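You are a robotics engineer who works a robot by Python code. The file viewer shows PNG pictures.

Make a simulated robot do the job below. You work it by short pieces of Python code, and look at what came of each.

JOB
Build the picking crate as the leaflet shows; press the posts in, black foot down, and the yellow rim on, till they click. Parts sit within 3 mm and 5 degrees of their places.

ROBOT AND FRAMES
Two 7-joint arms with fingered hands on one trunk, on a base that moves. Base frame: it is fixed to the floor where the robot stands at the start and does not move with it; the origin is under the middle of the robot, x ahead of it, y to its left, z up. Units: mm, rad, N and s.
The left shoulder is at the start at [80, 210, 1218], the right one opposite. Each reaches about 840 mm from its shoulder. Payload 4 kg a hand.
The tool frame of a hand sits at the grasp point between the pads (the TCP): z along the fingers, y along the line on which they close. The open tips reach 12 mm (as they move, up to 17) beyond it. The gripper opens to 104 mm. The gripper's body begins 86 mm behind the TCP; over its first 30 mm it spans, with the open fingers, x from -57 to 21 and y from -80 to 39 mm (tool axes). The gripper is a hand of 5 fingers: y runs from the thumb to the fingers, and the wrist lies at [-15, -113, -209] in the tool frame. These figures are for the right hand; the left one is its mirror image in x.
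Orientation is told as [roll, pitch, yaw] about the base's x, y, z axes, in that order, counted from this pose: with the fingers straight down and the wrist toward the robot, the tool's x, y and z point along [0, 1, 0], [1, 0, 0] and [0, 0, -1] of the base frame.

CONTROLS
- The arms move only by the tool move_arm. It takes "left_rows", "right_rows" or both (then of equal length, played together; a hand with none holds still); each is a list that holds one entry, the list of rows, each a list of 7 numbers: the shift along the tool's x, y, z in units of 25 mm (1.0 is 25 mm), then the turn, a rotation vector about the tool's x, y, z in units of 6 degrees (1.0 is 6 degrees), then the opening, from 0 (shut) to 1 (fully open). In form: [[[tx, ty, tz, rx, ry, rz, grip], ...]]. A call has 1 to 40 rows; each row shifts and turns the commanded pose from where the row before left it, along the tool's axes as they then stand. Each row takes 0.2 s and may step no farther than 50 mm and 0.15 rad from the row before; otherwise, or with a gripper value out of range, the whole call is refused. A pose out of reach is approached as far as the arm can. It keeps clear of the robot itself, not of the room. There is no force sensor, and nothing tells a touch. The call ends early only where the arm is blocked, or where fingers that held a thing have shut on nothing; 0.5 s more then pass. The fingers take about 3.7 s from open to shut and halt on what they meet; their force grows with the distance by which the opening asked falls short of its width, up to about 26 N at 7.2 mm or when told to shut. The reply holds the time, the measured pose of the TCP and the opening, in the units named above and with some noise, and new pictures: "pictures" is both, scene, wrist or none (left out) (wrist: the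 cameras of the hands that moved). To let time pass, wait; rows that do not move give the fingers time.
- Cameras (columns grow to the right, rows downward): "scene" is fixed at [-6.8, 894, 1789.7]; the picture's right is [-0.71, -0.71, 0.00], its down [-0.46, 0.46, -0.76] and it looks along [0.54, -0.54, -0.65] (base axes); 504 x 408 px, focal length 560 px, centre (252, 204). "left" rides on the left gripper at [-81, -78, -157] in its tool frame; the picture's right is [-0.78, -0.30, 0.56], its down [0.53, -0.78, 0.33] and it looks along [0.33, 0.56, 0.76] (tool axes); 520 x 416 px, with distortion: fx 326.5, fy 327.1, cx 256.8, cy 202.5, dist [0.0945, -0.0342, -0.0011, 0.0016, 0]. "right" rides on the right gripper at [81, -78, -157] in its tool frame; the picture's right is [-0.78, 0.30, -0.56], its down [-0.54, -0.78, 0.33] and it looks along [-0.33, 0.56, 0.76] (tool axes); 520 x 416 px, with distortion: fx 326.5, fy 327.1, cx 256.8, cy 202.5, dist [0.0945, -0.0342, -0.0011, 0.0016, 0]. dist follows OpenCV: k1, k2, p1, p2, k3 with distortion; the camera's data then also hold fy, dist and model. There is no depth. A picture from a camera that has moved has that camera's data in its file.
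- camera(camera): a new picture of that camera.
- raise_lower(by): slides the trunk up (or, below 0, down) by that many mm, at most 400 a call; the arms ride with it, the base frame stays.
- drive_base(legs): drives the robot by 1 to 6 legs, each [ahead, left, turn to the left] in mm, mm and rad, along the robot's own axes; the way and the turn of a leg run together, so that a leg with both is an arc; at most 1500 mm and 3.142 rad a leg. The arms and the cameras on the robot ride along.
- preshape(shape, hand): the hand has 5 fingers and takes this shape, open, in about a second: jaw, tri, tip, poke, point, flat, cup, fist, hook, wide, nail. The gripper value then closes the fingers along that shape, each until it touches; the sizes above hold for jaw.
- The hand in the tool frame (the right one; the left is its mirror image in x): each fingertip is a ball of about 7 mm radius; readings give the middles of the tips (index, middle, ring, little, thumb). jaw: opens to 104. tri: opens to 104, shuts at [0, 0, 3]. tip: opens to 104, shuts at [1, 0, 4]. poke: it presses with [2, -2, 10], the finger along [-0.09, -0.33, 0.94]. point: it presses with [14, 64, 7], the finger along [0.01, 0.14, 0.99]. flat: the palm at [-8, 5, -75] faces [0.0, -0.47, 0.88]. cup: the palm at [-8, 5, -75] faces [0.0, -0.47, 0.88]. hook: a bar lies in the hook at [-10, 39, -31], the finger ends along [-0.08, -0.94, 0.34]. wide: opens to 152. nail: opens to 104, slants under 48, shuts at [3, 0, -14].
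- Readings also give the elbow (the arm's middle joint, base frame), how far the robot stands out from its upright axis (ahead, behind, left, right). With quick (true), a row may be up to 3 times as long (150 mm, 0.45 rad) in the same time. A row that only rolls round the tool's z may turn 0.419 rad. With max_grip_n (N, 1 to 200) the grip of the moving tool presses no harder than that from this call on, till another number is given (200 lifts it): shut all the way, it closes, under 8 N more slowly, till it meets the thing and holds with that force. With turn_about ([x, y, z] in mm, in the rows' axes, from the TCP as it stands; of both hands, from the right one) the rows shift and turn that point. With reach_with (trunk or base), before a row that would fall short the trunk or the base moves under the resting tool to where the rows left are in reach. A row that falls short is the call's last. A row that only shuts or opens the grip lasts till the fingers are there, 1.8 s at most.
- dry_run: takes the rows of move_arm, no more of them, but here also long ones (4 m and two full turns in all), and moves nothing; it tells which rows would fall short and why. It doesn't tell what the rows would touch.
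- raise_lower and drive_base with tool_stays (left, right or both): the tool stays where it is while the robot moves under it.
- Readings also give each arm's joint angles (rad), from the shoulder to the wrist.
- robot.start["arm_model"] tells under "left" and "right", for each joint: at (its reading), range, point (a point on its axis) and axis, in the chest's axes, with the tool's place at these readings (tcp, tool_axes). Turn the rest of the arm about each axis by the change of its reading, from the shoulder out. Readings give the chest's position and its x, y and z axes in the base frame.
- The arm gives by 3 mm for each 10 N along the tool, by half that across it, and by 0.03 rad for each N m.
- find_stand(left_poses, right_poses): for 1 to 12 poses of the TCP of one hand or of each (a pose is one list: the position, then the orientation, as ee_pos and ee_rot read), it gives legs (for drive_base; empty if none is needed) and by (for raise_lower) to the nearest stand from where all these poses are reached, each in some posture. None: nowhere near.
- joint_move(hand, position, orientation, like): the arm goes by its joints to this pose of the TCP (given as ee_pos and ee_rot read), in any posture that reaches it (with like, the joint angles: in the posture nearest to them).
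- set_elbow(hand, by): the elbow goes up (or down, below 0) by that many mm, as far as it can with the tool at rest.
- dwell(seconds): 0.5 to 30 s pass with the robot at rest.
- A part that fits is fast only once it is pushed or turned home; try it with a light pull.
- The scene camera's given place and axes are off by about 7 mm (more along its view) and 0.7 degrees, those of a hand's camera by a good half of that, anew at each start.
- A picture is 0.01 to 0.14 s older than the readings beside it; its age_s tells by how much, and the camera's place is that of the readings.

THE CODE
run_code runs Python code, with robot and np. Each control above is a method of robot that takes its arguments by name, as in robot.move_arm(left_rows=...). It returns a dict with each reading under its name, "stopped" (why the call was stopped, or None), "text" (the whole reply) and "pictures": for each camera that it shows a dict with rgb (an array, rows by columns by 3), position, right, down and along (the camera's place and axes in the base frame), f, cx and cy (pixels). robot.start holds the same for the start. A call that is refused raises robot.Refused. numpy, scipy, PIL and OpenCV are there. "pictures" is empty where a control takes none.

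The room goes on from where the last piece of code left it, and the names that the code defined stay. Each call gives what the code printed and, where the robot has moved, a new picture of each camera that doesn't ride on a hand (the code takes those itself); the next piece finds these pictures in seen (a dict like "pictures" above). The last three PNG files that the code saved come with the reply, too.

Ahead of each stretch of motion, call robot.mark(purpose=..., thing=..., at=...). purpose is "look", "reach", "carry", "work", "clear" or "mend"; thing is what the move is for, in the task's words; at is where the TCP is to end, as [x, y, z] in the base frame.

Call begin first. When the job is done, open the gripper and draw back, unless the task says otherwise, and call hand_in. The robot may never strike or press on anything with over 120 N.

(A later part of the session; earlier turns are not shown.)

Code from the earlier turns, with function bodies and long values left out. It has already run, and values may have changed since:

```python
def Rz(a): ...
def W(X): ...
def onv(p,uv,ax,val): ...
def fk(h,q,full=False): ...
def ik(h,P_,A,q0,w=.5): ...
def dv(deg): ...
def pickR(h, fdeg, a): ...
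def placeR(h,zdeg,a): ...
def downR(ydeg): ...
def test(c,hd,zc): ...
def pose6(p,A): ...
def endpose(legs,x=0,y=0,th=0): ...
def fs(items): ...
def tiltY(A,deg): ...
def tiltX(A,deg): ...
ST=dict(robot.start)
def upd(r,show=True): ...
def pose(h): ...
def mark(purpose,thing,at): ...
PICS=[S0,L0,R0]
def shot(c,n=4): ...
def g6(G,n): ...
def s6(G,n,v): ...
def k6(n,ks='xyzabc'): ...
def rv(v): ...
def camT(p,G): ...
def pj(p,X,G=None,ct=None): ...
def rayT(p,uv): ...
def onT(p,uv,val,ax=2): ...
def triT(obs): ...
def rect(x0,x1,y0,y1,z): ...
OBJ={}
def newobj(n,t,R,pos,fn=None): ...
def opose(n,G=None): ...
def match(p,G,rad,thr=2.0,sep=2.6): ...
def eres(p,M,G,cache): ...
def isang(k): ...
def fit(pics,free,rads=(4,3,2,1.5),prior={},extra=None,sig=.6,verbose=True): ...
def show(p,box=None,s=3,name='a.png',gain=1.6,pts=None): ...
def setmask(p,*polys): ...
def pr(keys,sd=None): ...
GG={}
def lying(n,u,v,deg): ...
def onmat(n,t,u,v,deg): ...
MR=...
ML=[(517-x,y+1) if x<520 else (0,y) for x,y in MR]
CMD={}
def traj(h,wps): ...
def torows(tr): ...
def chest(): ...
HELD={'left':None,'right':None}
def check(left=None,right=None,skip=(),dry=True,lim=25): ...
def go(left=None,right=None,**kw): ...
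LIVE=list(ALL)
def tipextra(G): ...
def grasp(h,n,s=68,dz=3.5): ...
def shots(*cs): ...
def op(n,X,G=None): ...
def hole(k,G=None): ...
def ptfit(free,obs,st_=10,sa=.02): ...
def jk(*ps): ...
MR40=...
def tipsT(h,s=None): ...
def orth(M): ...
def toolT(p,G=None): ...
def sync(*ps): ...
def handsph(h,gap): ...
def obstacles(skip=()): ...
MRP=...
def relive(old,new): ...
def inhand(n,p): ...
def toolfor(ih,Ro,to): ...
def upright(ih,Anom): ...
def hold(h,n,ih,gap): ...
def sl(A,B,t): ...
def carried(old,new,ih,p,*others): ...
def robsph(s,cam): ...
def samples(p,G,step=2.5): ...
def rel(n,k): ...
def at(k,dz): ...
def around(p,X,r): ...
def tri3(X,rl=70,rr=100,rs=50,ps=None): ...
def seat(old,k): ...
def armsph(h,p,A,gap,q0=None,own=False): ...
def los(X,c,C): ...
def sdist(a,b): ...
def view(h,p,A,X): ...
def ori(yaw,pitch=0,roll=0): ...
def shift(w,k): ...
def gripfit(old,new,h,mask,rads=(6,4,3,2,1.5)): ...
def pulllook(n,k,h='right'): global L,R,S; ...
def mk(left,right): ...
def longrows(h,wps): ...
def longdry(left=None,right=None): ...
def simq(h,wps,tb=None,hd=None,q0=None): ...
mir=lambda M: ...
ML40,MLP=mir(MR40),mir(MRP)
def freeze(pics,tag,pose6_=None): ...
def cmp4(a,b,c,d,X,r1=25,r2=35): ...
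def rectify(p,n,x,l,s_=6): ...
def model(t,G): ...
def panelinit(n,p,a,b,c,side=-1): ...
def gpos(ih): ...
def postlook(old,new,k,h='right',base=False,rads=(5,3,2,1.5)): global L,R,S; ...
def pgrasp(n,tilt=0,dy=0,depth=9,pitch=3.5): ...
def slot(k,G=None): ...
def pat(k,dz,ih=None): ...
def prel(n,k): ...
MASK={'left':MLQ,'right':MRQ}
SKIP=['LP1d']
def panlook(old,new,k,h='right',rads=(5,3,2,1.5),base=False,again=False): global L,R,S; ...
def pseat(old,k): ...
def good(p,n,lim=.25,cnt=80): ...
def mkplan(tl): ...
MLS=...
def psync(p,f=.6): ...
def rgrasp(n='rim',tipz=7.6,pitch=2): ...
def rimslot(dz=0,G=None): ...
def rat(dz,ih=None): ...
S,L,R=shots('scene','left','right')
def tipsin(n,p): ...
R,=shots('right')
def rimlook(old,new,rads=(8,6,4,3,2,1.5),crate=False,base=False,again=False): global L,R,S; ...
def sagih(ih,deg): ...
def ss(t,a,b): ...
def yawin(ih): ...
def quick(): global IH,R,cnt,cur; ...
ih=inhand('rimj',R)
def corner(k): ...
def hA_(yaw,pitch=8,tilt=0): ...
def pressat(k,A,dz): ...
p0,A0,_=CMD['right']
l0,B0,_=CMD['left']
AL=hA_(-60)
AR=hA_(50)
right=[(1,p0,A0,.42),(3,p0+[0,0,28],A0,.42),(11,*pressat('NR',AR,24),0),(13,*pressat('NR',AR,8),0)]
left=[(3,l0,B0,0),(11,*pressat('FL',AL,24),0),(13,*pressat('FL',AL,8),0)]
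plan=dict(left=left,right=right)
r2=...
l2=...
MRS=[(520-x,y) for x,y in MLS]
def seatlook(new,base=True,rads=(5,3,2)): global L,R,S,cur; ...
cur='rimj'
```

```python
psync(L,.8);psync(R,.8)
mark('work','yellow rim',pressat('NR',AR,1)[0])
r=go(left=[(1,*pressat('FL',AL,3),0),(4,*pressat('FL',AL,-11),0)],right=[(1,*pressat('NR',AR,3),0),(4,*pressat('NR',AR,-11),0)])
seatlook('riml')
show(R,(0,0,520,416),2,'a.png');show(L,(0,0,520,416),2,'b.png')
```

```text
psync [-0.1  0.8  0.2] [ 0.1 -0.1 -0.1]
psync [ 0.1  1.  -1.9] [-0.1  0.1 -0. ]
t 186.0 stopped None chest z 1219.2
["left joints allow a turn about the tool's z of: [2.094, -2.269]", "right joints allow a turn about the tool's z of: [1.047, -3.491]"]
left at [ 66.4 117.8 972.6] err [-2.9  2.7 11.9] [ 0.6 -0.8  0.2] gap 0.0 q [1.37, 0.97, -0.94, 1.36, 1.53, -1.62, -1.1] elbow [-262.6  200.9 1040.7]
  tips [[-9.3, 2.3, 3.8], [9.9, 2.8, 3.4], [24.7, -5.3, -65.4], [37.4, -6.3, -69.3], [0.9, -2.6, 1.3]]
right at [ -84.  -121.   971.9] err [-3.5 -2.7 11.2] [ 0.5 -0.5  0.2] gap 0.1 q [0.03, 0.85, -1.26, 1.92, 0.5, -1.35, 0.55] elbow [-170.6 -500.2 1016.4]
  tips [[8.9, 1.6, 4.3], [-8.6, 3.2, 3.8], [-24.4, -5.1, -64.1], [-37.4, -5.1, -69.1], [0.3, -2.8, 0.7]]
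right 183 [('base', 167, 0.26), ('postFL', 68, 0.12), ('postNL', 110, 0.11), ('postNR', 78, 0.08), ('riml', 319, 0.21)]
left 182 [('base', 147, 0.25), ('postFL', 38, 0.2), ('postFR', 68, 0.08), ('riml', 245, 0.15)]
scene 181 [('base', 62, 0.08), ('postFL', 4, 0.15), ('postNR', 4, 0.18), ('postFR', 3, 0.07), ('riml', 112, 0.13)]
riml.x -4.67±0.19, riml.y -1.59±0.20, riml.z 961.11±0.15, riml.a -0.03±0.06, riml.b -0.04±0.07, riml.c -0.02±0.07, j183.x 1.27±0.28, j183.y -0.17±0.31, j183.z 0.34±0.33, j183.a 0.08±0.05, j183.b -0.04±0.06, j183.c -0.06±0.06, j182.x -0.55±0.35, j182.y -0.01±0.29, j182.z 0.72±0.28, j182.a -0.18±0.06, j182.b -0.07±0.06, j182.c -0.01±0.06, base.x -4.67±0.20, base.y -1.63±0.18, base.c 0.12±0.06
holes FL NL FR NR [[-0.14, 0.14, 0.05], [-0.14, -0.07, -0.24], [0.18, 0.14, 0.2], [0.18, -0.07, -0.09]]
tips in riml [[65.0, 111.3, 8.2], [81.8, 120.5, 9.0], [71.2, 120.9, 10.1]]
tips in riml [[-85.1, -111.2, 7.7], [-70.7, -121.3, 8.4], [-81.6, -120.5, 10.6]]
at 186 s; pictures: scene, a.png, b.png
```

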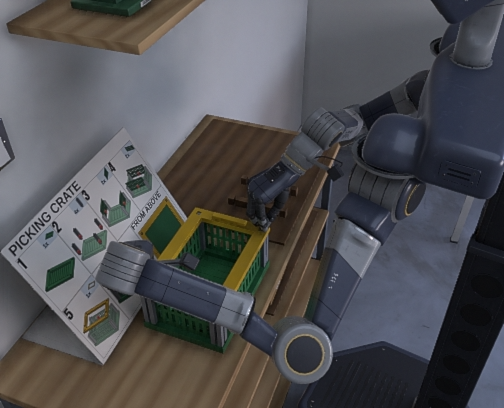

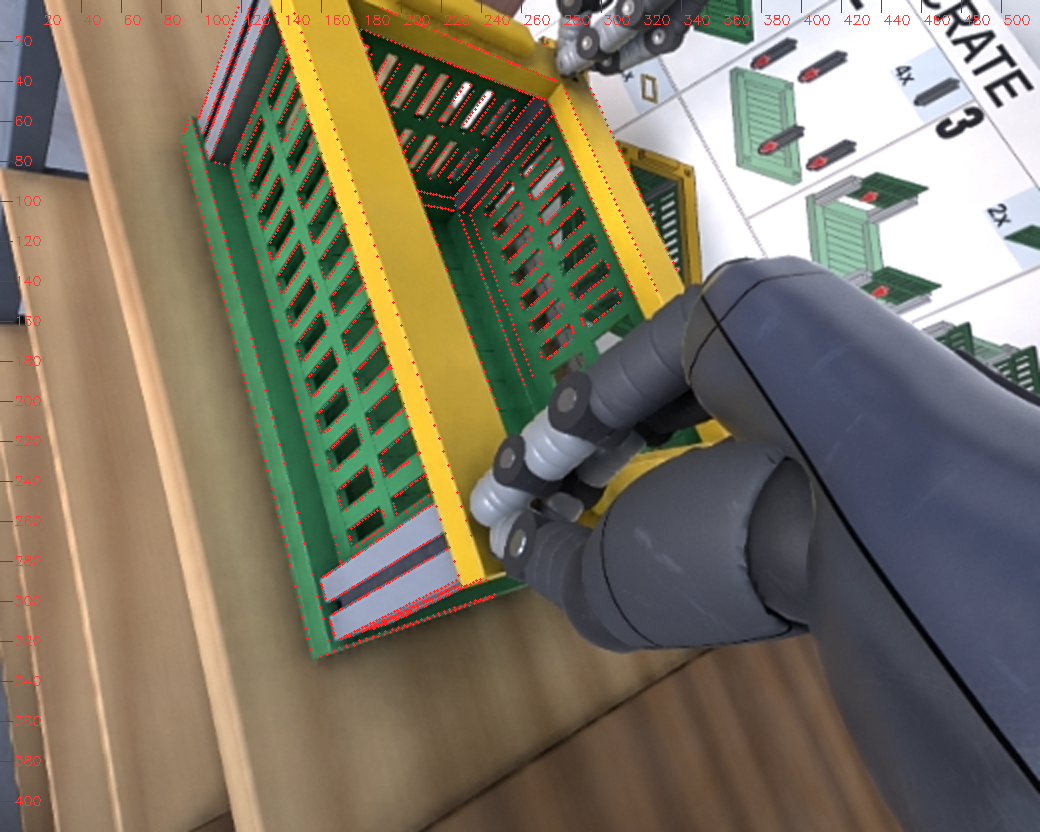

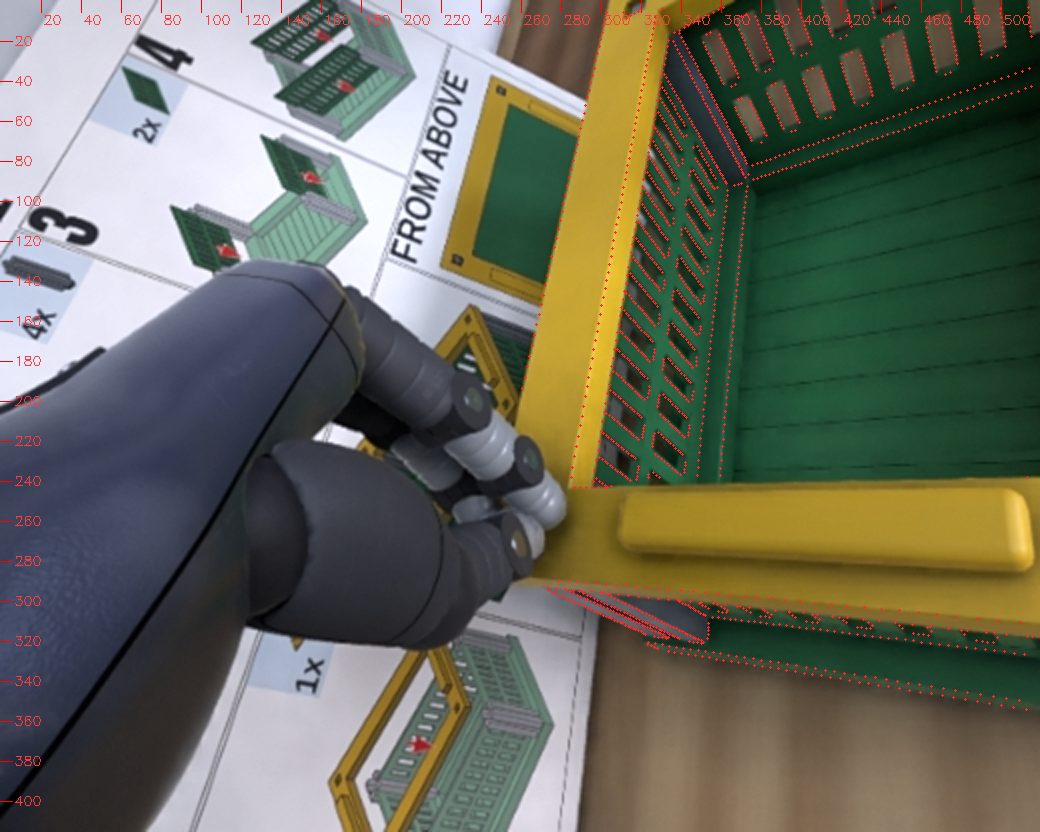

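```python
AL2=hA_(-70,pitch=10);AR2=hA_(65,pitch=8)
left=[(2,*pressat('FL',AL,27),0),(6,*pressat('NL',AL2,27),0),(8,*pressat('NL',AL2,7),0)]
right=[(2,*pressat('NR',AR,27),0),(6,*pressat('FR',AR2,27),0),(8,*pressat('FR',AR2,7),0)]
check(left=left,right=right,skip=[cur])
def sgrasp(b,dx=0,tipz=-5,pitch=4):
    Rs,ts=rimslot();A=Rs@hA_(-90*b,pitch);return ts+Rs@[dx,b*(GG['hv']+1.5),tipz]-A@[0,0,3.5],A
gl,gAl=sgrasp(1);gr,gAr=sgrasp(-1)
l3_=left+[(10,*pressat('NL',AL2,-11),0),(12,*pressat('NL',AL2,27),0),(17,gl+[0,0,40],gAl,.45),(19,gl,gAl,.45)]
r3_=right+[(10,*pressat('FR',AR2,-11),0),(12,*pressat('FR',AR2,27),0),(17,gr+[0,0,40],gAr,.45),(19,gr,gAr,.45)]
check(left=l3_,right=r3_,skip=[cur])
```

```text
left ikerr 0.0 reach 450 q [ 1.8  0.9 -1.1  1.7  1.7 -1.8 -1.2] elbow [-374.3  191.3 1024.9] {'postFL': (-4.4, 'thumb', 0), 'panelL': (2.7, 'thumb', 0), 'panelF': (2.6, 'finger', 0), 'postNL': (9.4, 'thumb', 9), 'panelN': (20.8, 'finger', 9)}
right ikerr 0.0 reach 464 q [-0.1  1.1 -1.   1.2  1.1 -1.1 -0.2] elbow [-134.3 -489.2 1072. ] {'postNR': (-4.9, 'thumb', 0), 'panelR': (2.6, 'finger', 0), 'panelN': (2.6, 'finger', 0), 'postFR': (9.6, 'thumb', 9), 'panelF': (20.6, 'finger', 9)}
arms (162, 'finger', 'finger', 4)
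every row is in reach
left fingertips at the last pose, as now bent (base frame): [[520.0, 451.0, 975.0], [534.0, 464.0, 976.0], [532.0, 488.0, 1041.0], [540.0, 497.0, 1046.0], [524.0, 462.0, 977.0]]
right fingertips at the last pose, as now bent (base frame): [[744.0, 304.0, 976.0], [762.0, 305.0, 976.0], [778.0, 286.0, 1043.0], [790.0, 284.0, 1047.0], [753.0, 299.0, 978.0]]
left ikerr 0.0 reach 450 q [ 1.5  1.2 -1.4  1.3  1.9 -1.7 -1.5] elbow [-287.7  244.3 1116.9] {'postFL': (-4.4, 'thumb', 0), 'panelL': (2.7, 'thumb', 0), 'panelF': (2.6, 'finger', 0), 'postNL': (-4.4, 'finger', 11), 'panelN': (2.9, 'finger', 11)}
right ikerr 0.0 reach 466 q [-0.   1.1 -1.1  1.3  1.3 -1.3 -0.6] elbow [-137.5 -490.3 1066.8] {'postNR': (-4.9, 'thumb', 0), 'panelR': (2.6, 'finger', 0), 'panelN': (2.6, 'finger', 0), 'postFR': (-4.0, 'finger', 11), 'panelF': (2.6, 'finger', 11)}
arms (126, 'finger', 'finger', 18)
every row is in reach
left fingertips at the last pose, as now bent (base frame): [[588.0, 482.0, 956.0], [605.0, 490.0, 957.0], [614.0, 506.0, 1024.0], [625.0, 512.0, 1029.0], [595.0, 491.0, 958.0]]
right fingertips at the last pose, as now bent (base frame): [[676.0, 272.0, 957.0], [692.0, 280.0, 957.0], [712.0, 274.0, 1024.0], [723.0, 277.0, 1029.0], [686.0, 270.0, 959.0]]
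at 186 s; pictures: scene
```

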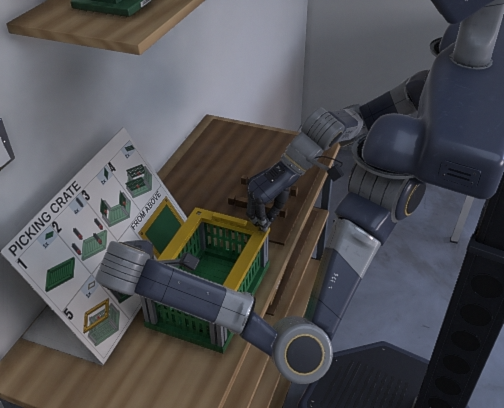

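```python
mark('reach','yellow rim',pressat('FR',AR2,0)[0]);r=go(left=left,right=right)
X=seatlook('rimm')
show(R,(0,0,520,416),2,'a.png');show(L,(0,0,520,416),2,'b.png')
```

```text
t 188.4 stopped None chest z 1217.7
["left joints allow a turn about the tool's z of: [2.269, -2.094]", "right joints allow a turn about the tool's z of: [2.618, -1.396]"]
left at [-79.9 114.4 978.8] err [ 0.7 -0.8  0.2] [-0.   0.   0.1] gap 0.0 q [1.77, 0.8, -0.98, 1.73, 1.67, -1.94, -1.19] elbow [-357.2  176.  1002.9]
  tips [[-8.6, 2.9, 3.8], [8.9, 2.7, 4.0], [25.1, -6.5, -61.2], [36.9, -7.0, -67.2], [-1.3, -4.8, 1.4]]
right at [  69.3 -118.1  979.4] err [-0.4  0.2  0.7] [-0.  -0.2 -0. ] gap 0.1 q [-0.03, 1.09, -1.04, 1.31, 1.06, -1.11, -0.18] elbow [-131.3 -493.  1070.2]
  tips [[9.2, 2.9, 3.9], [-8.9, 1.8, 2.7], [-24.7, -6.0, -60.5], [-36.5, -7.3, -66.9], [-0.1, -6.2, 2.5]]
right 186 [('base', 161, 0.19), ('postFL', 70, 0.1), ('postFR', 61, 0.13), ('rimm', 276, 0.16)]
left 185 [('base', 209, 0.26), ('postNL', 161, 0.09), ('postNR', 68, 0.16), ('postFR', 55, 0.11), ('rimm', 313, 0.25)]
scene 184 [('base', 42, 0.13), ('postFL', 19, 0.09), ('postNR', 3, 0.15), ('postFR', 3, 0.16), ('rimm', 144, 0.14)]
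rimm.x -4.49±0.17, rimm.y -1.94±0.19, rimm.z 961.07±0.16, rimm.a 0.14±0.06, rimm.b 0.14±0.07, rimm.c 0.06±0.06, j186.x 0.36±0.33, j186.y 0.52±0.25, j186.z -0.19±0.28, j186.a 0.03±0.04, j186.b -0.00±0.06, j186.c -0.01±0.05, j185.x 0.49±0.30, j185.y 0.26±0.29, j185.z 0.52±0.36, j185.a -0.09±0.04, j185.b 0.01±0.06, j185.c 0.04±0.05, base.x -4.42±0.17, base.y -1.88±0.19, base.c 0.18±0.05
holes FL NL FR NR [[-0.25, 0.07, 0.12], [-0.25, -0.15, 0.18], [0.1, 0.07, -0.3], [0.1, -0.15, -0.23]]
tips in rimm [[-81.8, 108.9, 13.8], [-65.4, 115.0, 13.6], [-77.7, 118.9, 14.8]]
tips in rimm [[65.9, -109.2, 16.1], [81.7, -118.1, 17.2], [70.4, -121.5, 16.2]]
at 188 s; pictures: scene, a.png, b.png
```

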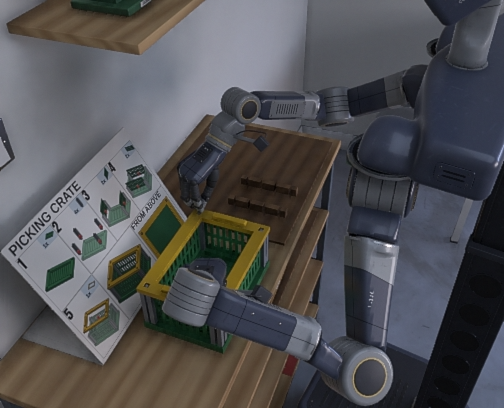

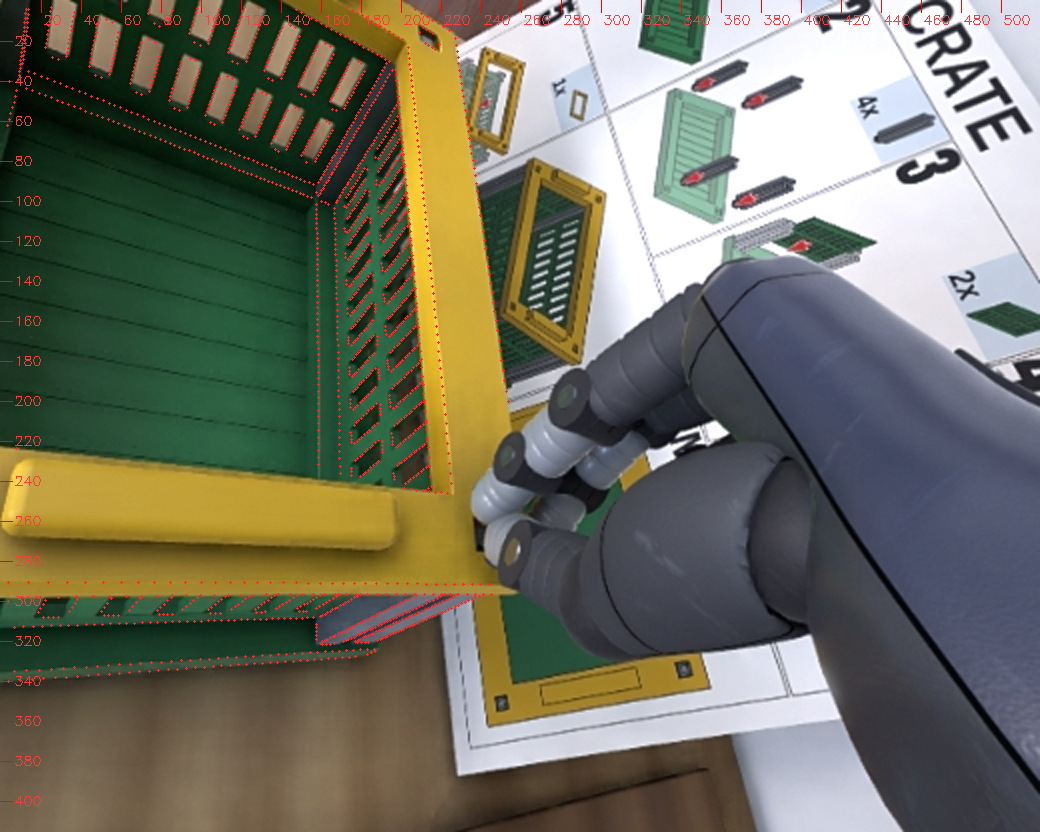

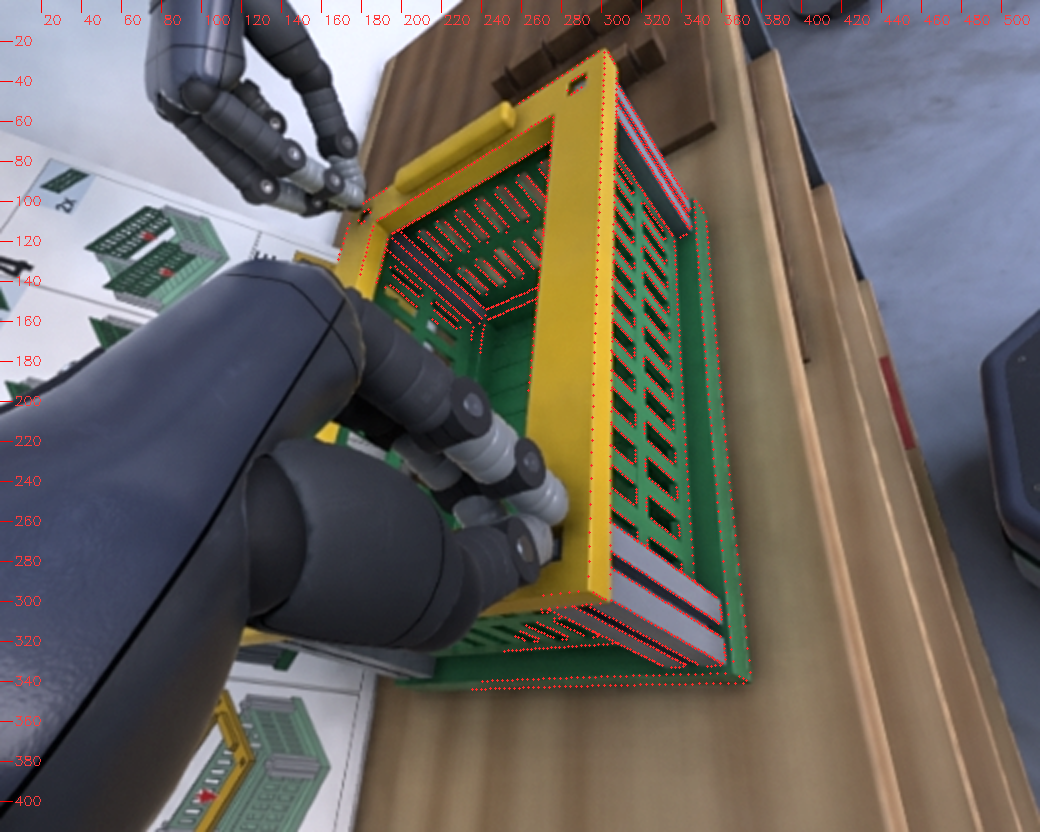

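```python
psync(L,.8);psync(R,.8)
mark('work','yellow rim',pressat('FR',AR2,1)[0])
r=go(left=[(1,*pressat('NL',AL2,2),0),(4,*pressat('NL',AL2,-11),0)],right=[(1,*pressat('FR',AR2,2),0),(4,*pressat('FR',AR2,-11),0)])
X=seatlook('rimn')
gl,gAl=sgrasp(1);gr,gAr=sgrasp(-1)
left=[(2,*pressat('NL',AL2,24),0),(7,gl+[0,0,36],gAl,.45),(8,gl+[0,0,26],gAl,.45)]
right=[(2,*pressat('FR',AR2,24),0),(7,gr+[0,0,36],gAr,.45),(8,gr+[0,0,26],gAr,.45)]
check(left=left+[(10,gl,gAl,.45)],right=right+[(10,gr,gAr,.45)],skip=[cur])
# handle size
for P,uvs in((PICS[186],[(10,231),(196,246),(3,267),(196,274)]),(PICS[182],[(314,245),(510,244),(311,275),(513,285)])):
    print([(onT(P,u,971)-rimslot()[1]).round(1).tolist() for u in uvs])
```

```text
psync [ 0.6 -2.3 -0.2] [-0.  -0.   0.1]
psync [-0.9  0.3  1.7] [ 0.  -0.1 -0.1]
t 189.7 stopped None chest z 1219.7
["left joints allow a turn about the tool's z of: [2.269, -2.269]", "right joints allow a turn about the tool's z of: [2.618, -1.222]"]
left at [-83.  116.7 972. ] err [-2.5  1.9 11.4] [ 0.4 -0.8  0.3] gap 0.0 q [1.78, 0.79, -0.98, 1.7, 1.64, -1.94, -1.23] elbow [-361.   171.3  997.6]
  tips [[-7.7, 2.8, 3.8], [9.0, 2.3, 3.1], [25.1, -5.6, -64.1], [37.0, -6.1, -69.0], [1.2, -1.9, 0.2]]
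right at [  68.5 -121.8  971.5] err [-1.5 -3.4 10.8] [ 0.3 -0.7 -0.2] gap 0.1 q [-0.03, 1.06, -1.04, 1.29, 1.06, -1.08, -0.22] elbow [-134.4 -494.  1062.4]
  tips [[9.2, 2.9, 3.9], [-8.9, 1.8, 2.7], [-25.0, -4.1, -63.5], [-37.0, -6.2, -69.1], [1.5, -2.9, 1.7]]
right 189 [('base', 144, 0.19), ('postFL', 68, 0.12), ('postFR', 91, 0.1), ('rimn', 246, 0.15)]
left 188 [('base', 213, 0.24), ('postNL', 174, 0.1), ('postNR', 71, 0.17), ('postFR', 59, 0.1), ('rimn', 292, 0.24)]
scene 187 [('base', 36, 0.12), ('postFL', 10, 0.07), ('postNR', 4, 0.5), ('postFR', 3, 0.13), ('rimn', 156, 0.13)]
rimn.x -4.63±0.17, rimn.y -1.63±0.19, rimn.z 961.26±0.16, rimn.a -0.10±0.06, rimn.b -0.06±0.08, rimn.c 0.05±0.06, j189.x 0.41±0.33, j189.y -0.50±0.25, j189.z 0.25±0.28, j189.a -0.00±0.04, j189.b -0.07±0.06, j189.c 0.06±0.05, j188.x 0.61±0.30, j188.y 0.40±0.30, j188.z 0.06±0.36, j188.a -0.04±0.04, j188.b 0.04±0.06, j188.c -0.03±0.05, base.x -4.60±0.17, base.y -1.60±0.20, base.c 0.19±0.05
holes FL NL FR NR [[-0.28, 0.14, 0.18], [-0.28, -0.2, 0.09], [0.24, 0.14, 0.16], [0.24, -0.2, 0.07]]
tips in rimn [[-83.9, 112.8, 7.6], [-68.4, 119.1, 8.4], [-77.4, 120.7, 10.5]]
tips in rimn [[66.5, -113.0, 7.6], [82.3, -121.9, 8.7], [70.8, -121.8, 9.0]]
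left ikerr 0.0 reach 446 q [ 1.5  1.2 -1.4  1.3  1.9 -1.7 -1.5] elbow [-288.4  244.5 1119.9] {'postNL': (-4.1, 'finger', 0), 'panelL': (2.8, 'finger', 0), 'panelN': (2.9, 'finger', 0)}
right ikerr 0.0 reach 465 q [-0.   1.1 -1.1  1.3  1.3 -1.2 -0.6] elbow [-135.5 -491.3 1067. ] {'postFR': (-4.3, 'finger', 0), 'panelR': (3.2, 'thumb', 0), 'panelF': (2.6, 'finger', 0)}
arms (126, 'finger', 'finger', 7)
every row is in reach
left fingertips at the last pose, as now bent (base frame): [[588.0, 483.0, 956.0], [603.0, 491.0, 957.0], [613.0, 508.0, 1023.0], [624.0, 513.0, 1028.0], [594.0, 491.0, 958.0]]
right fingertips at the last pose, as now bent (base frame): [[676.0, 272.0, 956.0], [693.0, 278.0, 957.0], [712.0, 275.0, 1023.0], [724.0, 277.0, 1028.0], [686.0, 270.0, 958.0]]
[[-38.7, -110.6, 9.9], [38.2, -109.0, 9.9], [-38.4, -124.5, 9.9], [37.5, -124.0, 9.9]]
[[36.6, 108.3, 9.9], [-40.3, 108.9, 9.9], [35.9, 123.8, 9.9], [-39.9, 123.3, 9.9]]
at 190 s; pictures: scene
```

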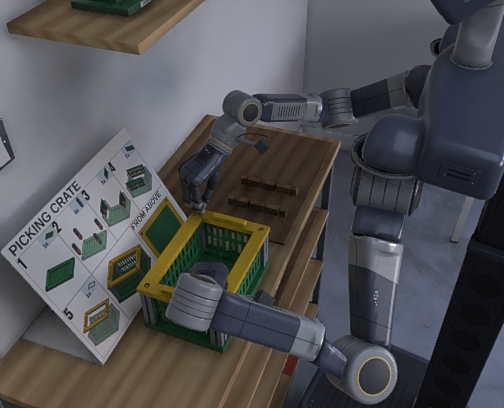

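```python
left=[(2,*pressat('NL',AL2,24),0.05),(7,gl+[0,0,38],gAl,.45),(9,gl+[0,0,28],gAl,.45)]
right=[(2,*pressat('FR',AR2,24),0.05),(7,gr+[0,0,38],gAr,.45),(9,gr+[0,0,28],gAr,.45)]
mark('reach','yellow rim',gr);r=go(left=left,right=right)
MASK={'left':ML40,'right':MR40};X=seatlook('rimo')
show(R,(0,0,520,416),2,'a.png');show(L,(0,0,520,416),2,'b.png')
```

```text
t 192.0 stopped None chest z 1218.0
["left joints allow a turn about the tool's z of: [1.745, -4.014]", "right joints allow a turn about the tool's z of: [3.491, -1.571]"]
left at [ -5.4 114.7 986.9] err [-0.4 -0.4 -0.7] [ 0.2  0.1 -0.3] gap 46.8 q [1.48, 1.23, -1.25, 1.4, 1.9, -1.78, -1.45] elbow [-285.9  246.7 1111.2]
  tips [[-9.6, 31.3, 3.5], [8.5, 30.8, 3.5], [25.0, -7.2, -55.5], [36.4, -8.1, -62.3], [0.1, -30.7, 2.9]]
right at [  -3.9 -118.4  987.2] err [ 0.3 -0.1 -0.4] [-0.2  0.2  0. ] gap 47.1 q [-0.04, 1.11, -1.04, 1.35, 1.34, -1.31, -0.55] elbow [-124.8 -492.2 1074.9]
  tips [[9.1, 31.0, 3.8], [-9.0, 30.8, 3.9], [-24.9, -7.2, -55.9], [-37.4, -8.6, -62.0], [0.4, -32.4, 3.8]]
right 192 [('base', 155, 0.14), ('postFL', 41, 0.15), ('postNR', 53, 0.14), ('postFR', 6, 0.13), ('rimo', 347, 0.16)]
left 191 [('base', 151, 0.33), ('postFL', 5, 0.48), ('postNL', 59, 0.12), ('postFR', 29, 0.15), ('rimo', 338, 0.16)]
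scene 190 [('base', 65, 0.12), ('postFL', 12, 0.11), ('postNR', 4, 0.36), ('postFR', 3, 0.49), ('rimo', 99, 0.11)]
rimo.x -4.61±0.20, rimo.y -1.66±0.19, rimo.z 961.29±0.17, rimo.a 0.01±0.06, rimo.b 0.08±0.06, rimo.c -0.23±0.05, j192.x -0.07±0.30, j192.y -0.28±0.27, j192.z 0.07±0.37, j192.a -0.04±0.05, j192.b 0.06±0.05, j192.c -0.14±0.05, j191.x 0.09±0.33, j191.y -0.91±0.27, j191.z 0.38±0.37, j191.a -0.08±0.05, j191.b -0.02±0.05, j191.c 0.18±0.05, base.x -4.51±0.21, base.y -1.67±0.18, base.c 0.00±0.05
holes FL NL FR NR [[-0.28, 0.14, 0.13], [-0.28, -0.09, 0.25], [0.07, 0.14, 0.06], [0.07, -0.09, 0.18]]
tips in rimo [[-9.2, 85.4, 25.2], [8.9, 85.9, 25.1], [0.5, 147.3, 21.4]]
tips in rimo [[-9.0, -85.5, 24.9], [9.1, -85.7, 24.8], [-0.2, -148.7, 20.6]]
at 192 s; pictures: scene, a.png, b.png
```

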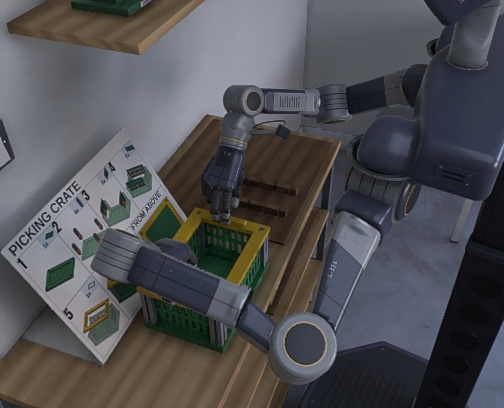

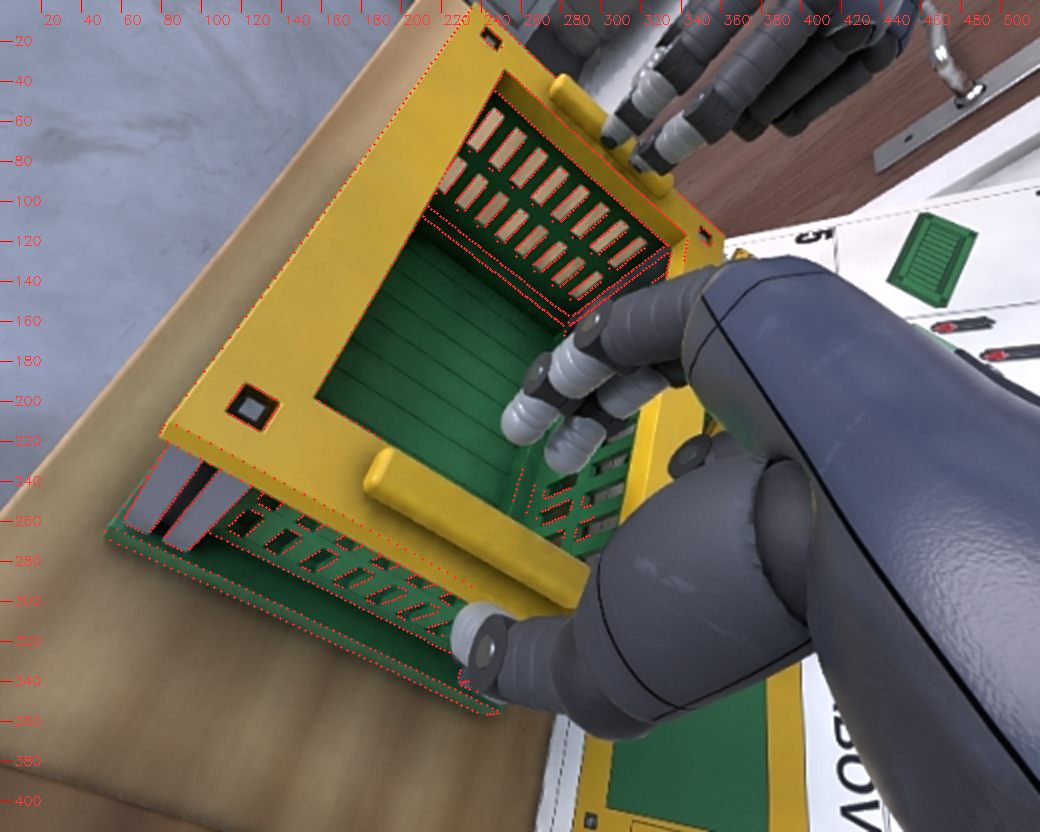

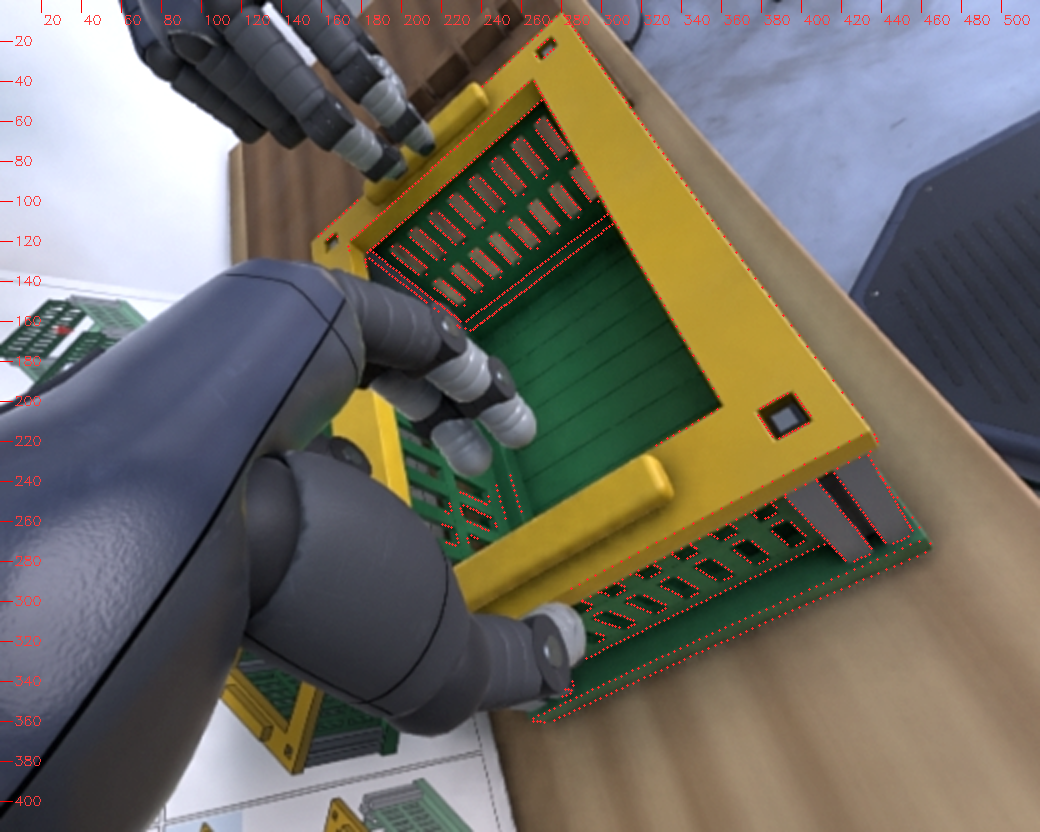

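```python
psync(L,.7);psync(R,.7)
gl,gAl=sgrasp(1,tipz=-6);gr,gAr=sgrasp(-1,tipz=-6)
r=go(left=[(1,gl+[0,0,12],gAl,.42),(3,gl,gAl,.36),(4,gl,gAl,0)],right=[(1,gr+[0,0,12],gAr,.42),(3,gr,gAr,.36),(4,gr,gAr,0)],max_grip_n=12)
MASK={'left':MLP,'right':MRP};X=seatlook('rimp');S0,L0,R0_=S,L,R
assert 17<ST['left_finger_gap']<30 and 17<ST['right_finger_gap']<30
z0=(pose('left')[0][2]+pose('right')[0][2])/2
mark('work','yellow rim',gr+[0,0,7])
r=go(left=[(3,gl+[0,0,7],gAl,0)],right=[(3,gr+[0,0,7],gAr,0)])
rise=(pose('left')[0][2]+pose('right')[0][2])/2-z0;print('rise',rise)
B0s={k:GG[k] for k in k6('base')};print(B0s)
S,L,R=shots('scene','left','right');R_,t_=opose(cur);newobj('rimr','rim',R_,t_+[0,0,rise]);relive(cur,'rimr');cur='rimr'
for q in(S,L,R):q['skip']=list(SKIP);q['objs']=list(LIVE)
setmask(L,MLP);setmask(R,MRP)
for z in(0,rise):
    GG.update(B0s);GG['base.z']+=z
    fr=k6(cur)+k6('base')+jk(R,L);sd=fit([R,L,S],fr,rads=(6,4,3,2,1.5));pr(k6(cur)+k6('base'),sd)
    Rs,ts=rimslot();Hs=np.array([[a*GG['hu'],b*GG['hv'],-GG['rd']] for a,b in((1,1),(-1,1),(1,-1),(-1,-1))])
    print('holes',((op(cur,Hs)-ts)@Rs-Hs).round(2).tolist())
from PIL import Image
Image.fromarray(np.vstack([np.hstack([R0_['rgb'][150:400,20:320],R['rgb'][150:400,20:320]]),np.hstack([L0['rgb'][150:400,200:500],L['rgb'][150:400,200:500]])])).resize((1200,1000),Image.LANCZOS).save('a.png')
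```

```text
psync [0.6 0.2 0.2] [ 0.   0.1 -0.1]
psync [-0.  -0.   0.2] [-0.   0.2 -0.1]
t 194.4 stopped None chest z 1218.0
["left joints allow a turn about the tool's z of: [1.745, -2.618]", "right joints allow a turn about the tool's z of: [2.094, -1.571]"]
left at [ -5.1 115.6 957.4] err [-0.6  0.6 -1.2] [ 0.2  0.2 -0.1] gap 21.5 q [1.49, 1.17, -1.28, 1.39, 1.84, -1.76, -1.5] elbow [-284.3  240.1 1094.7]
  tips [[-9.6, 16.8, 3.6], [8.7, 17.8, 4.2], [24.3, -8.3, -61.6], [36.4, -7.5, -66.3], [-0.6, -19.5, 3.1]]
right at [  -4.5 -118.2  957.9] err [-0.   0.2 -0.7] [ 0.1 -0.2  0.1] gap 23.1 q [-0.03, 1.05, -1.07, 1.34, 1.3, -1.26, -0.59] elbow [-136.6 -493.2 1057.1]
  tips [[9.0, 18.1, 3.2], [-7.8, 18.8, 4.1], [-25.3, -6.6, -61.4], [-36.2, -7.0, -66.2], [0.2, -19.3, 2.4]]
right 195 [('base', 144, 0.11), ('postFL', 64, 0.1), ('postNR', 73, 0.14), ('postFR', 22, 0.12), ('rimp', 290, 0.15)]
left 194 [('base', 131, 0.3), ('postFL', 17, 0.22), ('postNL', 73, 0.14), ('postFR', 36, 0.11), ('rimp', 297, 0.15)]
scene 193 [('base', 60, 0.09), ('postFL', 2, 0.13), ('postNR', 4, 0.39), ('postFR', 2, 0.07), ('rimp', 104, 0.12)]
rimp.x -4.71±0.19, rimp.y -1.74±0.19, rimp.z 961.24±0.16, rimp.a 0.01±0.06, rimp.b -0.02±0.06, rimp.c 0.14±0.06, j195.x 0.04±0.27, j195.y 0.33±0.26, j195.z 0.09±0.32, j195.a -0.04±0.05, j195.b 0.01±0.05, j195.c 0.05±0.05, j194.x 1.12±0.31, j194.y -0.28±0.26, j194.z 0.47±0.33, j194.a -0.03±0.05, j194.b 0.03±0.05, j194.c 0.03±0.05, base.x -4.61±0.20, base.y -1.71±0.19, base.c 0.12±0.05
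holes FL NL FR NR [[-0.33, 0.13, 0.14], [-0.33, -0.17, 0.2], [0.12, 0.13, 0.01], [0.12, -0.17, 0.07]]
tips in rimp [[-9.7, 99.8, -5.2], [8.6, 98.6, -5.8], [-0.5, 136.0, -7.3]]
tips in rimp [[-9.9, -97.7, -5.7], [6.9, -97.0, -6.5], [-1.1, -135.1, -7.5]]
t 195.4 stopped None chest z 1217.3
["left joints allow a turn about the tool's z of: [1.745, -2.618]", "right joints allow a turn about the tool's z of: [2.094, -1.571]"]
left at [ -6.4 116.1 963.3] err [-1.9  1.1 -2.3] [ 0.2  0.2 -0.2] gap 21.4 q [1.48, 1.18, -1.27, 1.39, 1.85, -1.76, -1.49] elbow [-286.1  241.6 1098.4]
  tips [[-9.6, 16.8, 3.6], [9.2, 18.0, 3.7], [25.1, -5.1, -64.8], [36.6, -4.3, -72.0], [-0.6, -19.5, 3.1]]
right at [  -4.6 -117.7  964. ] err [-0.1  0.7 -1.6] [ 0.1 -0.2  0.1] gap 22.3 q [-0.03, 1.06, -1.06, 1.35, 1.31, -1.27, -0.58] elbow [-133.4 -492.3 1062.5]
  tips [[9.0, 18.1, 3.2], [-7.8, 18.8, 4.1], [-25.2, -5.0, -65.6], [-36.6, -6.1, -70.9], [0.3, -18.1, 2.6]]
rise 6.0
{'base.x': -4.605951504665413, 'base.y': -1.710531244711528, 'base.z': 858.0878571734031, 'base.a': 0.0, 'base.b': 0.0, 'base.c': 0.00205748858136107}
right 198 [('base', 144, 0.14), ('postFL', 62, 0.12), ('postNR', 74, 0.13), ('postFR', 26, 0.13), ('rimr', 287, 0.14)]
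left 197 [('base', 128, 0.25), ('postFL', 14, 0.21), ('postNL', 73, 0.12), ('postFR', 35, 0.08), ('rimr', 290, 0.15)]
scene 196 [('base', 62, 0.15), ('postFL', 3, 0.1), ('postNR', 4, 0.3), ('postFR', 3, 0.02), ('rimr', 114, 0.12)]
rimr.x -4.78±0.23, rimr.y -1.27±0.33, rimr.z 967.57±0.38, rimr.a -0.37±0.07, rimr.b 0.61±0.07, rimr.c 0.05±0.06, base.x -5.73±0.26, base.y -2.04±0.35, base.z 864.44±0.45, base.a -0.41±0.11, base.b 0.56±0.08, base.c 0.17±0.05
holes [[0.7, 0.93, 0.15], [0.7, 0.63, 0.35], [1.16, 0.93, -0.14], [1.16, 0.63, 0.06]]
right 198 [('base', 144, 0.14), ('postFL', 62, 0.12), ('postNR', 74, 0.13), ('postFR', 26, 0.13), ('rimr', 287, 0.15)]
left 197 [('base', 128, 0.25), ('postFL', 14, 0.21), ('postNL', 73, 0.12), ('postFR', 35, 0.08), ('rimr', 290, 0.15)]
scene 196 [('base', 62, 0.15), ('postFL', 3, 0.11), ('postNR', 4, 0.3), ('postFR', 3, 0.02), ('rimr', 114, 0.12)]
rimr.x -4.78±0.23, rimr.y -1.27±0.33, rimr.z 967.58±0.38, rimr.a -0.37±0.07, rimr.b 0.61±0.07, rimr.c 0.05±0.06, base.x -5.73±0.26, base.y -2.04±0.35, base.z 864.45±0.45, base.a -0.41±0.11, base.b 0.56±0.08, base.c 0.17±0.05
holes [[0.7, 0.93, 0.15], [0.7, 0.63, 0.35], [1.16, 0.93, -0.14], [1.17, 0.63, 0.05]]
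at 195 s; pictures: scene, a.png
```

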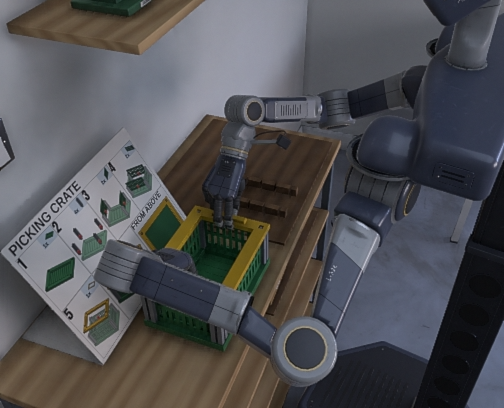

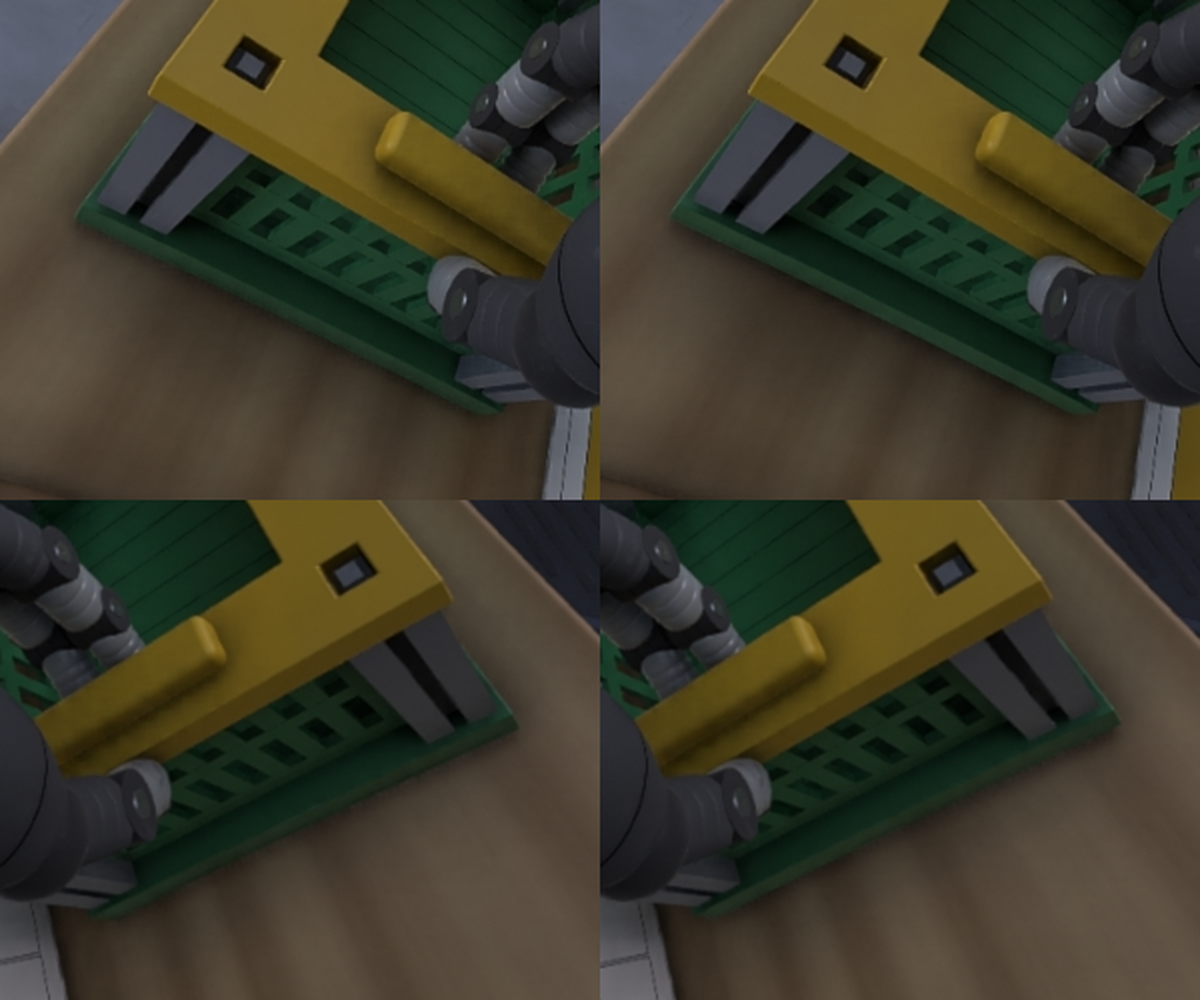

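```python
GG.update(B0s)
r=go(left=[(3,gl-[0,0,.7],gAl,0)],right=[(3,gr-[0,0,.7],gAr,0)])
eL=np.array([0,235,1025.]);eR=np.array([-15,-250,1035.])
left=[(1,gl-[0,0,.7],gAl,.42),(3,gl+[0,2,40],gAl,.5),(9,eL,hA_(-85,10),1)]
right=[(1,gr-[0,0,.7],gAr,.42),(3,gr+[0,-2,40],gAr,.5),(9,eR,hA_(85,10),1)]
check(left=left,right=right,skip=[cur])
```

```text
t 196.3 stopped None chest z 1218.1
["left joints allow a turn about the tool's z of: [1.745, -2.618]", "right joints allow a turn about the tool's z of: [2.094, -1.571]"]
left at [ -5.7 115.7 957.9] err [-1.2  0.7 -0. ] [ 0.2 -0.1 -0.1] gap 21.5 q [1.49, 1.18, -1.29, 1.38, 1.85, -1.74, -1.5] elbow [-287.   240.4 1100.8]
  tips [[-9.6, 16.8, 3.6], [9.2, 18.0, 3.7], [25.1, -5.1, -64.8], [36.6, -4.3, -72.0], [-0.6, -19.5, 3.1]]
right at [  -5.  -117.7  957. ] err [-0.5  0.6 -0.9] [ 0.1 -0.3  0.1] gap 22.3 q [-0.03, 1.04, -1.06, 1.34, 1.3, -1.26, -0.59] elbow [-134.1 -492.3 1060.6]
  tips [[9.0, 18.9, 3.9], [-7.8, 18.8, 4.1], [-26.0, -5.4, -65.3], [-36.6, -6.1, -70.9], [0.3, -18.1, 2.6]]
left ikerr 0.0 reach 530 q [ 1.5  1.5 -1.4  0.8  2.2 -1.9 -1.8] elbow [-272.8  263.1 1192.9] {'postFL': (21.7, 'finger', 0), 'panelL': (0.2, 'finger', 0)}
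right ikerr 0.0 reach 449 q [ 0.4  1.  -1.   1.7  1.5 -1.4 -0.6] elbow [-176.7 -589.2 1055.9] {'postFR': (22.0, 'finger', 0), 'panelR': (0.2, 'finger', 0)}
arms (127, 'finger', 'finger', 2)
every row is in reach
left fingertips at the last pose, as now bent (base frame): [[552.0, 581.0, 1024.0], [568.0, 589.0, 1024.0], [566.0, 627.0, 1088.0], [576.0, 634.0, 1094.0], [543.0, 618.0, 1019.0]]
right fingertips at the last pose, as now bent (base frame): [[712.0, 163.0, 1034.0], [728.0, 168.0, 1034.0], [756.0, 139.0, 1098.0], [767.0, 141.0, 1103.0], [732.0, 131.0, 1028.0]]
at 196 s; pictures: scene
```

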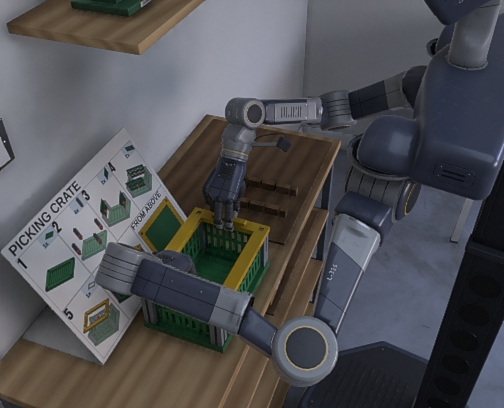

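```python
mark('clear','picking crate',eR);r=go(left=left,right=right)
MASK={'left':ML,'right':MR};R_,t_=rimslot();newobj('rims','rim',R_,t_);relive(cur,'rims');cur='rims'
X=seatlook('rimt')
for k in 'LRFN':
    Rs,ts=slot(k);n='fin'+k;newobj(n,OBJ['panel'+k]['t'],Rs,ts);relive('panel'+k,n)
for q in(S,L,R):q['skip']=[];q['objs']=list(LIVE)
fr=sum([k6('fin'+k) for k in 'LRFN'],[])
sd=fit([R,L,S],fr,rads=(4,3,2,1.5),prior={k:(GG[k],.03 if isang(k) else 3) for k in fr})
for k in 'LRFN':prel('fin'+k,k)
show(R,(0,0,520,416),2,'a.png');show(L,(0,0,520,416),2,'b.png')
```

```text
t 199.6 stopped None chest z 1218.5
["left joints allow a turn about the tool's z of: [0.524, -4.014]", "right joints allow a turn about the tool's z of: [3.316, -2.443]"]
left at [  -0.1  237.5 1025.9] err [-0.1  2.5  0.9] [-0.1 -0.1 -0.1] gap 95.8 q [1.45, 1.42, -1.26, 0.85, 2.06, -1.96, -1.77] elbow [-269.4  257.9 1166. ]
  tips [[-8.7, 54.0, 4.5], [7.9, 59.7, 4.2], [25.5, -7.7, -55.3], [35.4, -9.6, -61.8], [0.0, -58.7, 1.4]]
right at [ -14.5 -249.4 1034.3] err [ 0.5  0.6 -0.7] [ 0.1 -0.   0.1] gap 103.5 q [0.38, 1.0, -0.94, 1.66, 1.45, -1.48, -0.59] elbow [-179.3 -581.4 1050.2]
  tips [[9.5, 58.9, 2.3], [-10.0, 59.5, 4.2], [-24.3, -6.8, -55.0], [-37.2, -8.6, -62.5], [0.5, -59.4, 2.2]]
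right 201 [('base', 168, 0.35), ('postFL', 7, 0.3), ('postNR', 62, 0.11), ('postFR', 104, 0.08), ('rimt', 307, 0.1)]
left 200 [('base', 104, 0.15), ('postFL', 100, 0.12), ('postNL', 71, 0.11), ('postFR', 6, 0.22), ('rimt', 375, 0.18)]
scene 199 [('base', 31, 0.35), ('postNR', 3, 0.31), ('postFR', 3, 0.22), ('rimt', 161, 0.15)]
rimt.x -4.52±0.17, rimt.y -1.86±0.25, rimt.z 961.57±0.14, rimt.a -0.02±0.05, rimt.b -0.07±0.06, rimt.c 0.06±0.06, j201.x 0.24±0.38, j201.y -0.88±0.35, j201.z 0.78±0.37, j201.a -0.02±0.05, j201.b 0.05±0.05, j201.c 0.08±0.05, j200.x 0.82±0.38, j200.y -0.32±0.35, j200.z -0.22±0.38, j200.a 0.01±0.05, j200.b 0.03±0.05, j200.c -0.05±0.05, base.x -4.39±0.18, base.y -1.88±0.27, base.c -0.00±0.06
holes FL NL FR NR [[-0.49, 0.26, 0.5], [-0.49, -0.23, 0.31], [0.26, 0.26, 0.56], [0.26, -0.23, 0.37]]
tips in rimt [[1.2, 183.9, 69.8], [18.2, 179.7, 71.1], [0.8, 295.7, 53.3]]
tips in rimt [[-15.1, -188.4, 81.6], [4.4, -189.2, 79.8], [-16.3, -305.3, 61.0]]
right 201 [('base', 166, 0.34), ('postFL', 4, 0.22), ('postNR', 62, 0.12), ('postFR', 104, 0.08), ('rimt', 311, 0.1), ('finF', 31, 0.14), ('finL', 178, 0.1), ('finR', 202, 0.14)]
left 200 [('base', 104, 0.15), ('postFL', 82, 0.17), ('postNL', 71, 0.11), ('postFR', 6, 0.22), ('rimt', 375, 0.18), ('finF', 33, 0.13), ('finL', 168, 0.26), ('finR', 180, 0.2)]
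scene 199 [('base', 30, 0.31), ('postNR', 2, 0.43), ('postFR', 3, 0.2), ('rimt', 162, 0.15), ('finF', 19, 0.12), ('finR', 62, 0.18)]
finL (across,along,up) +end [1.48, 0.12, 1.43] -end [1.63, 0.12, 1.66] top mid [1.13, 0.27, 1.54]
finR (across,along,up) +end [-0.19, 0.17, 0.65] -end [0.08, 0.17, 0.56] top mid [-0.02, 0.11, 0.61]
finF (across,along,up) +end [-0.44, -0.19, 0.13] -end [-0.03, -0.19, 0.69] top mid [-0.75, 0.04, 0.41]
finN (across,along,up) +end [-0.0, 0.0, 0.0] -end [0.0, 0.0, 0.0] top mid [0.0, 0.0, 0.0]
at 204 s; pictures: scene, a.png, b.png
```

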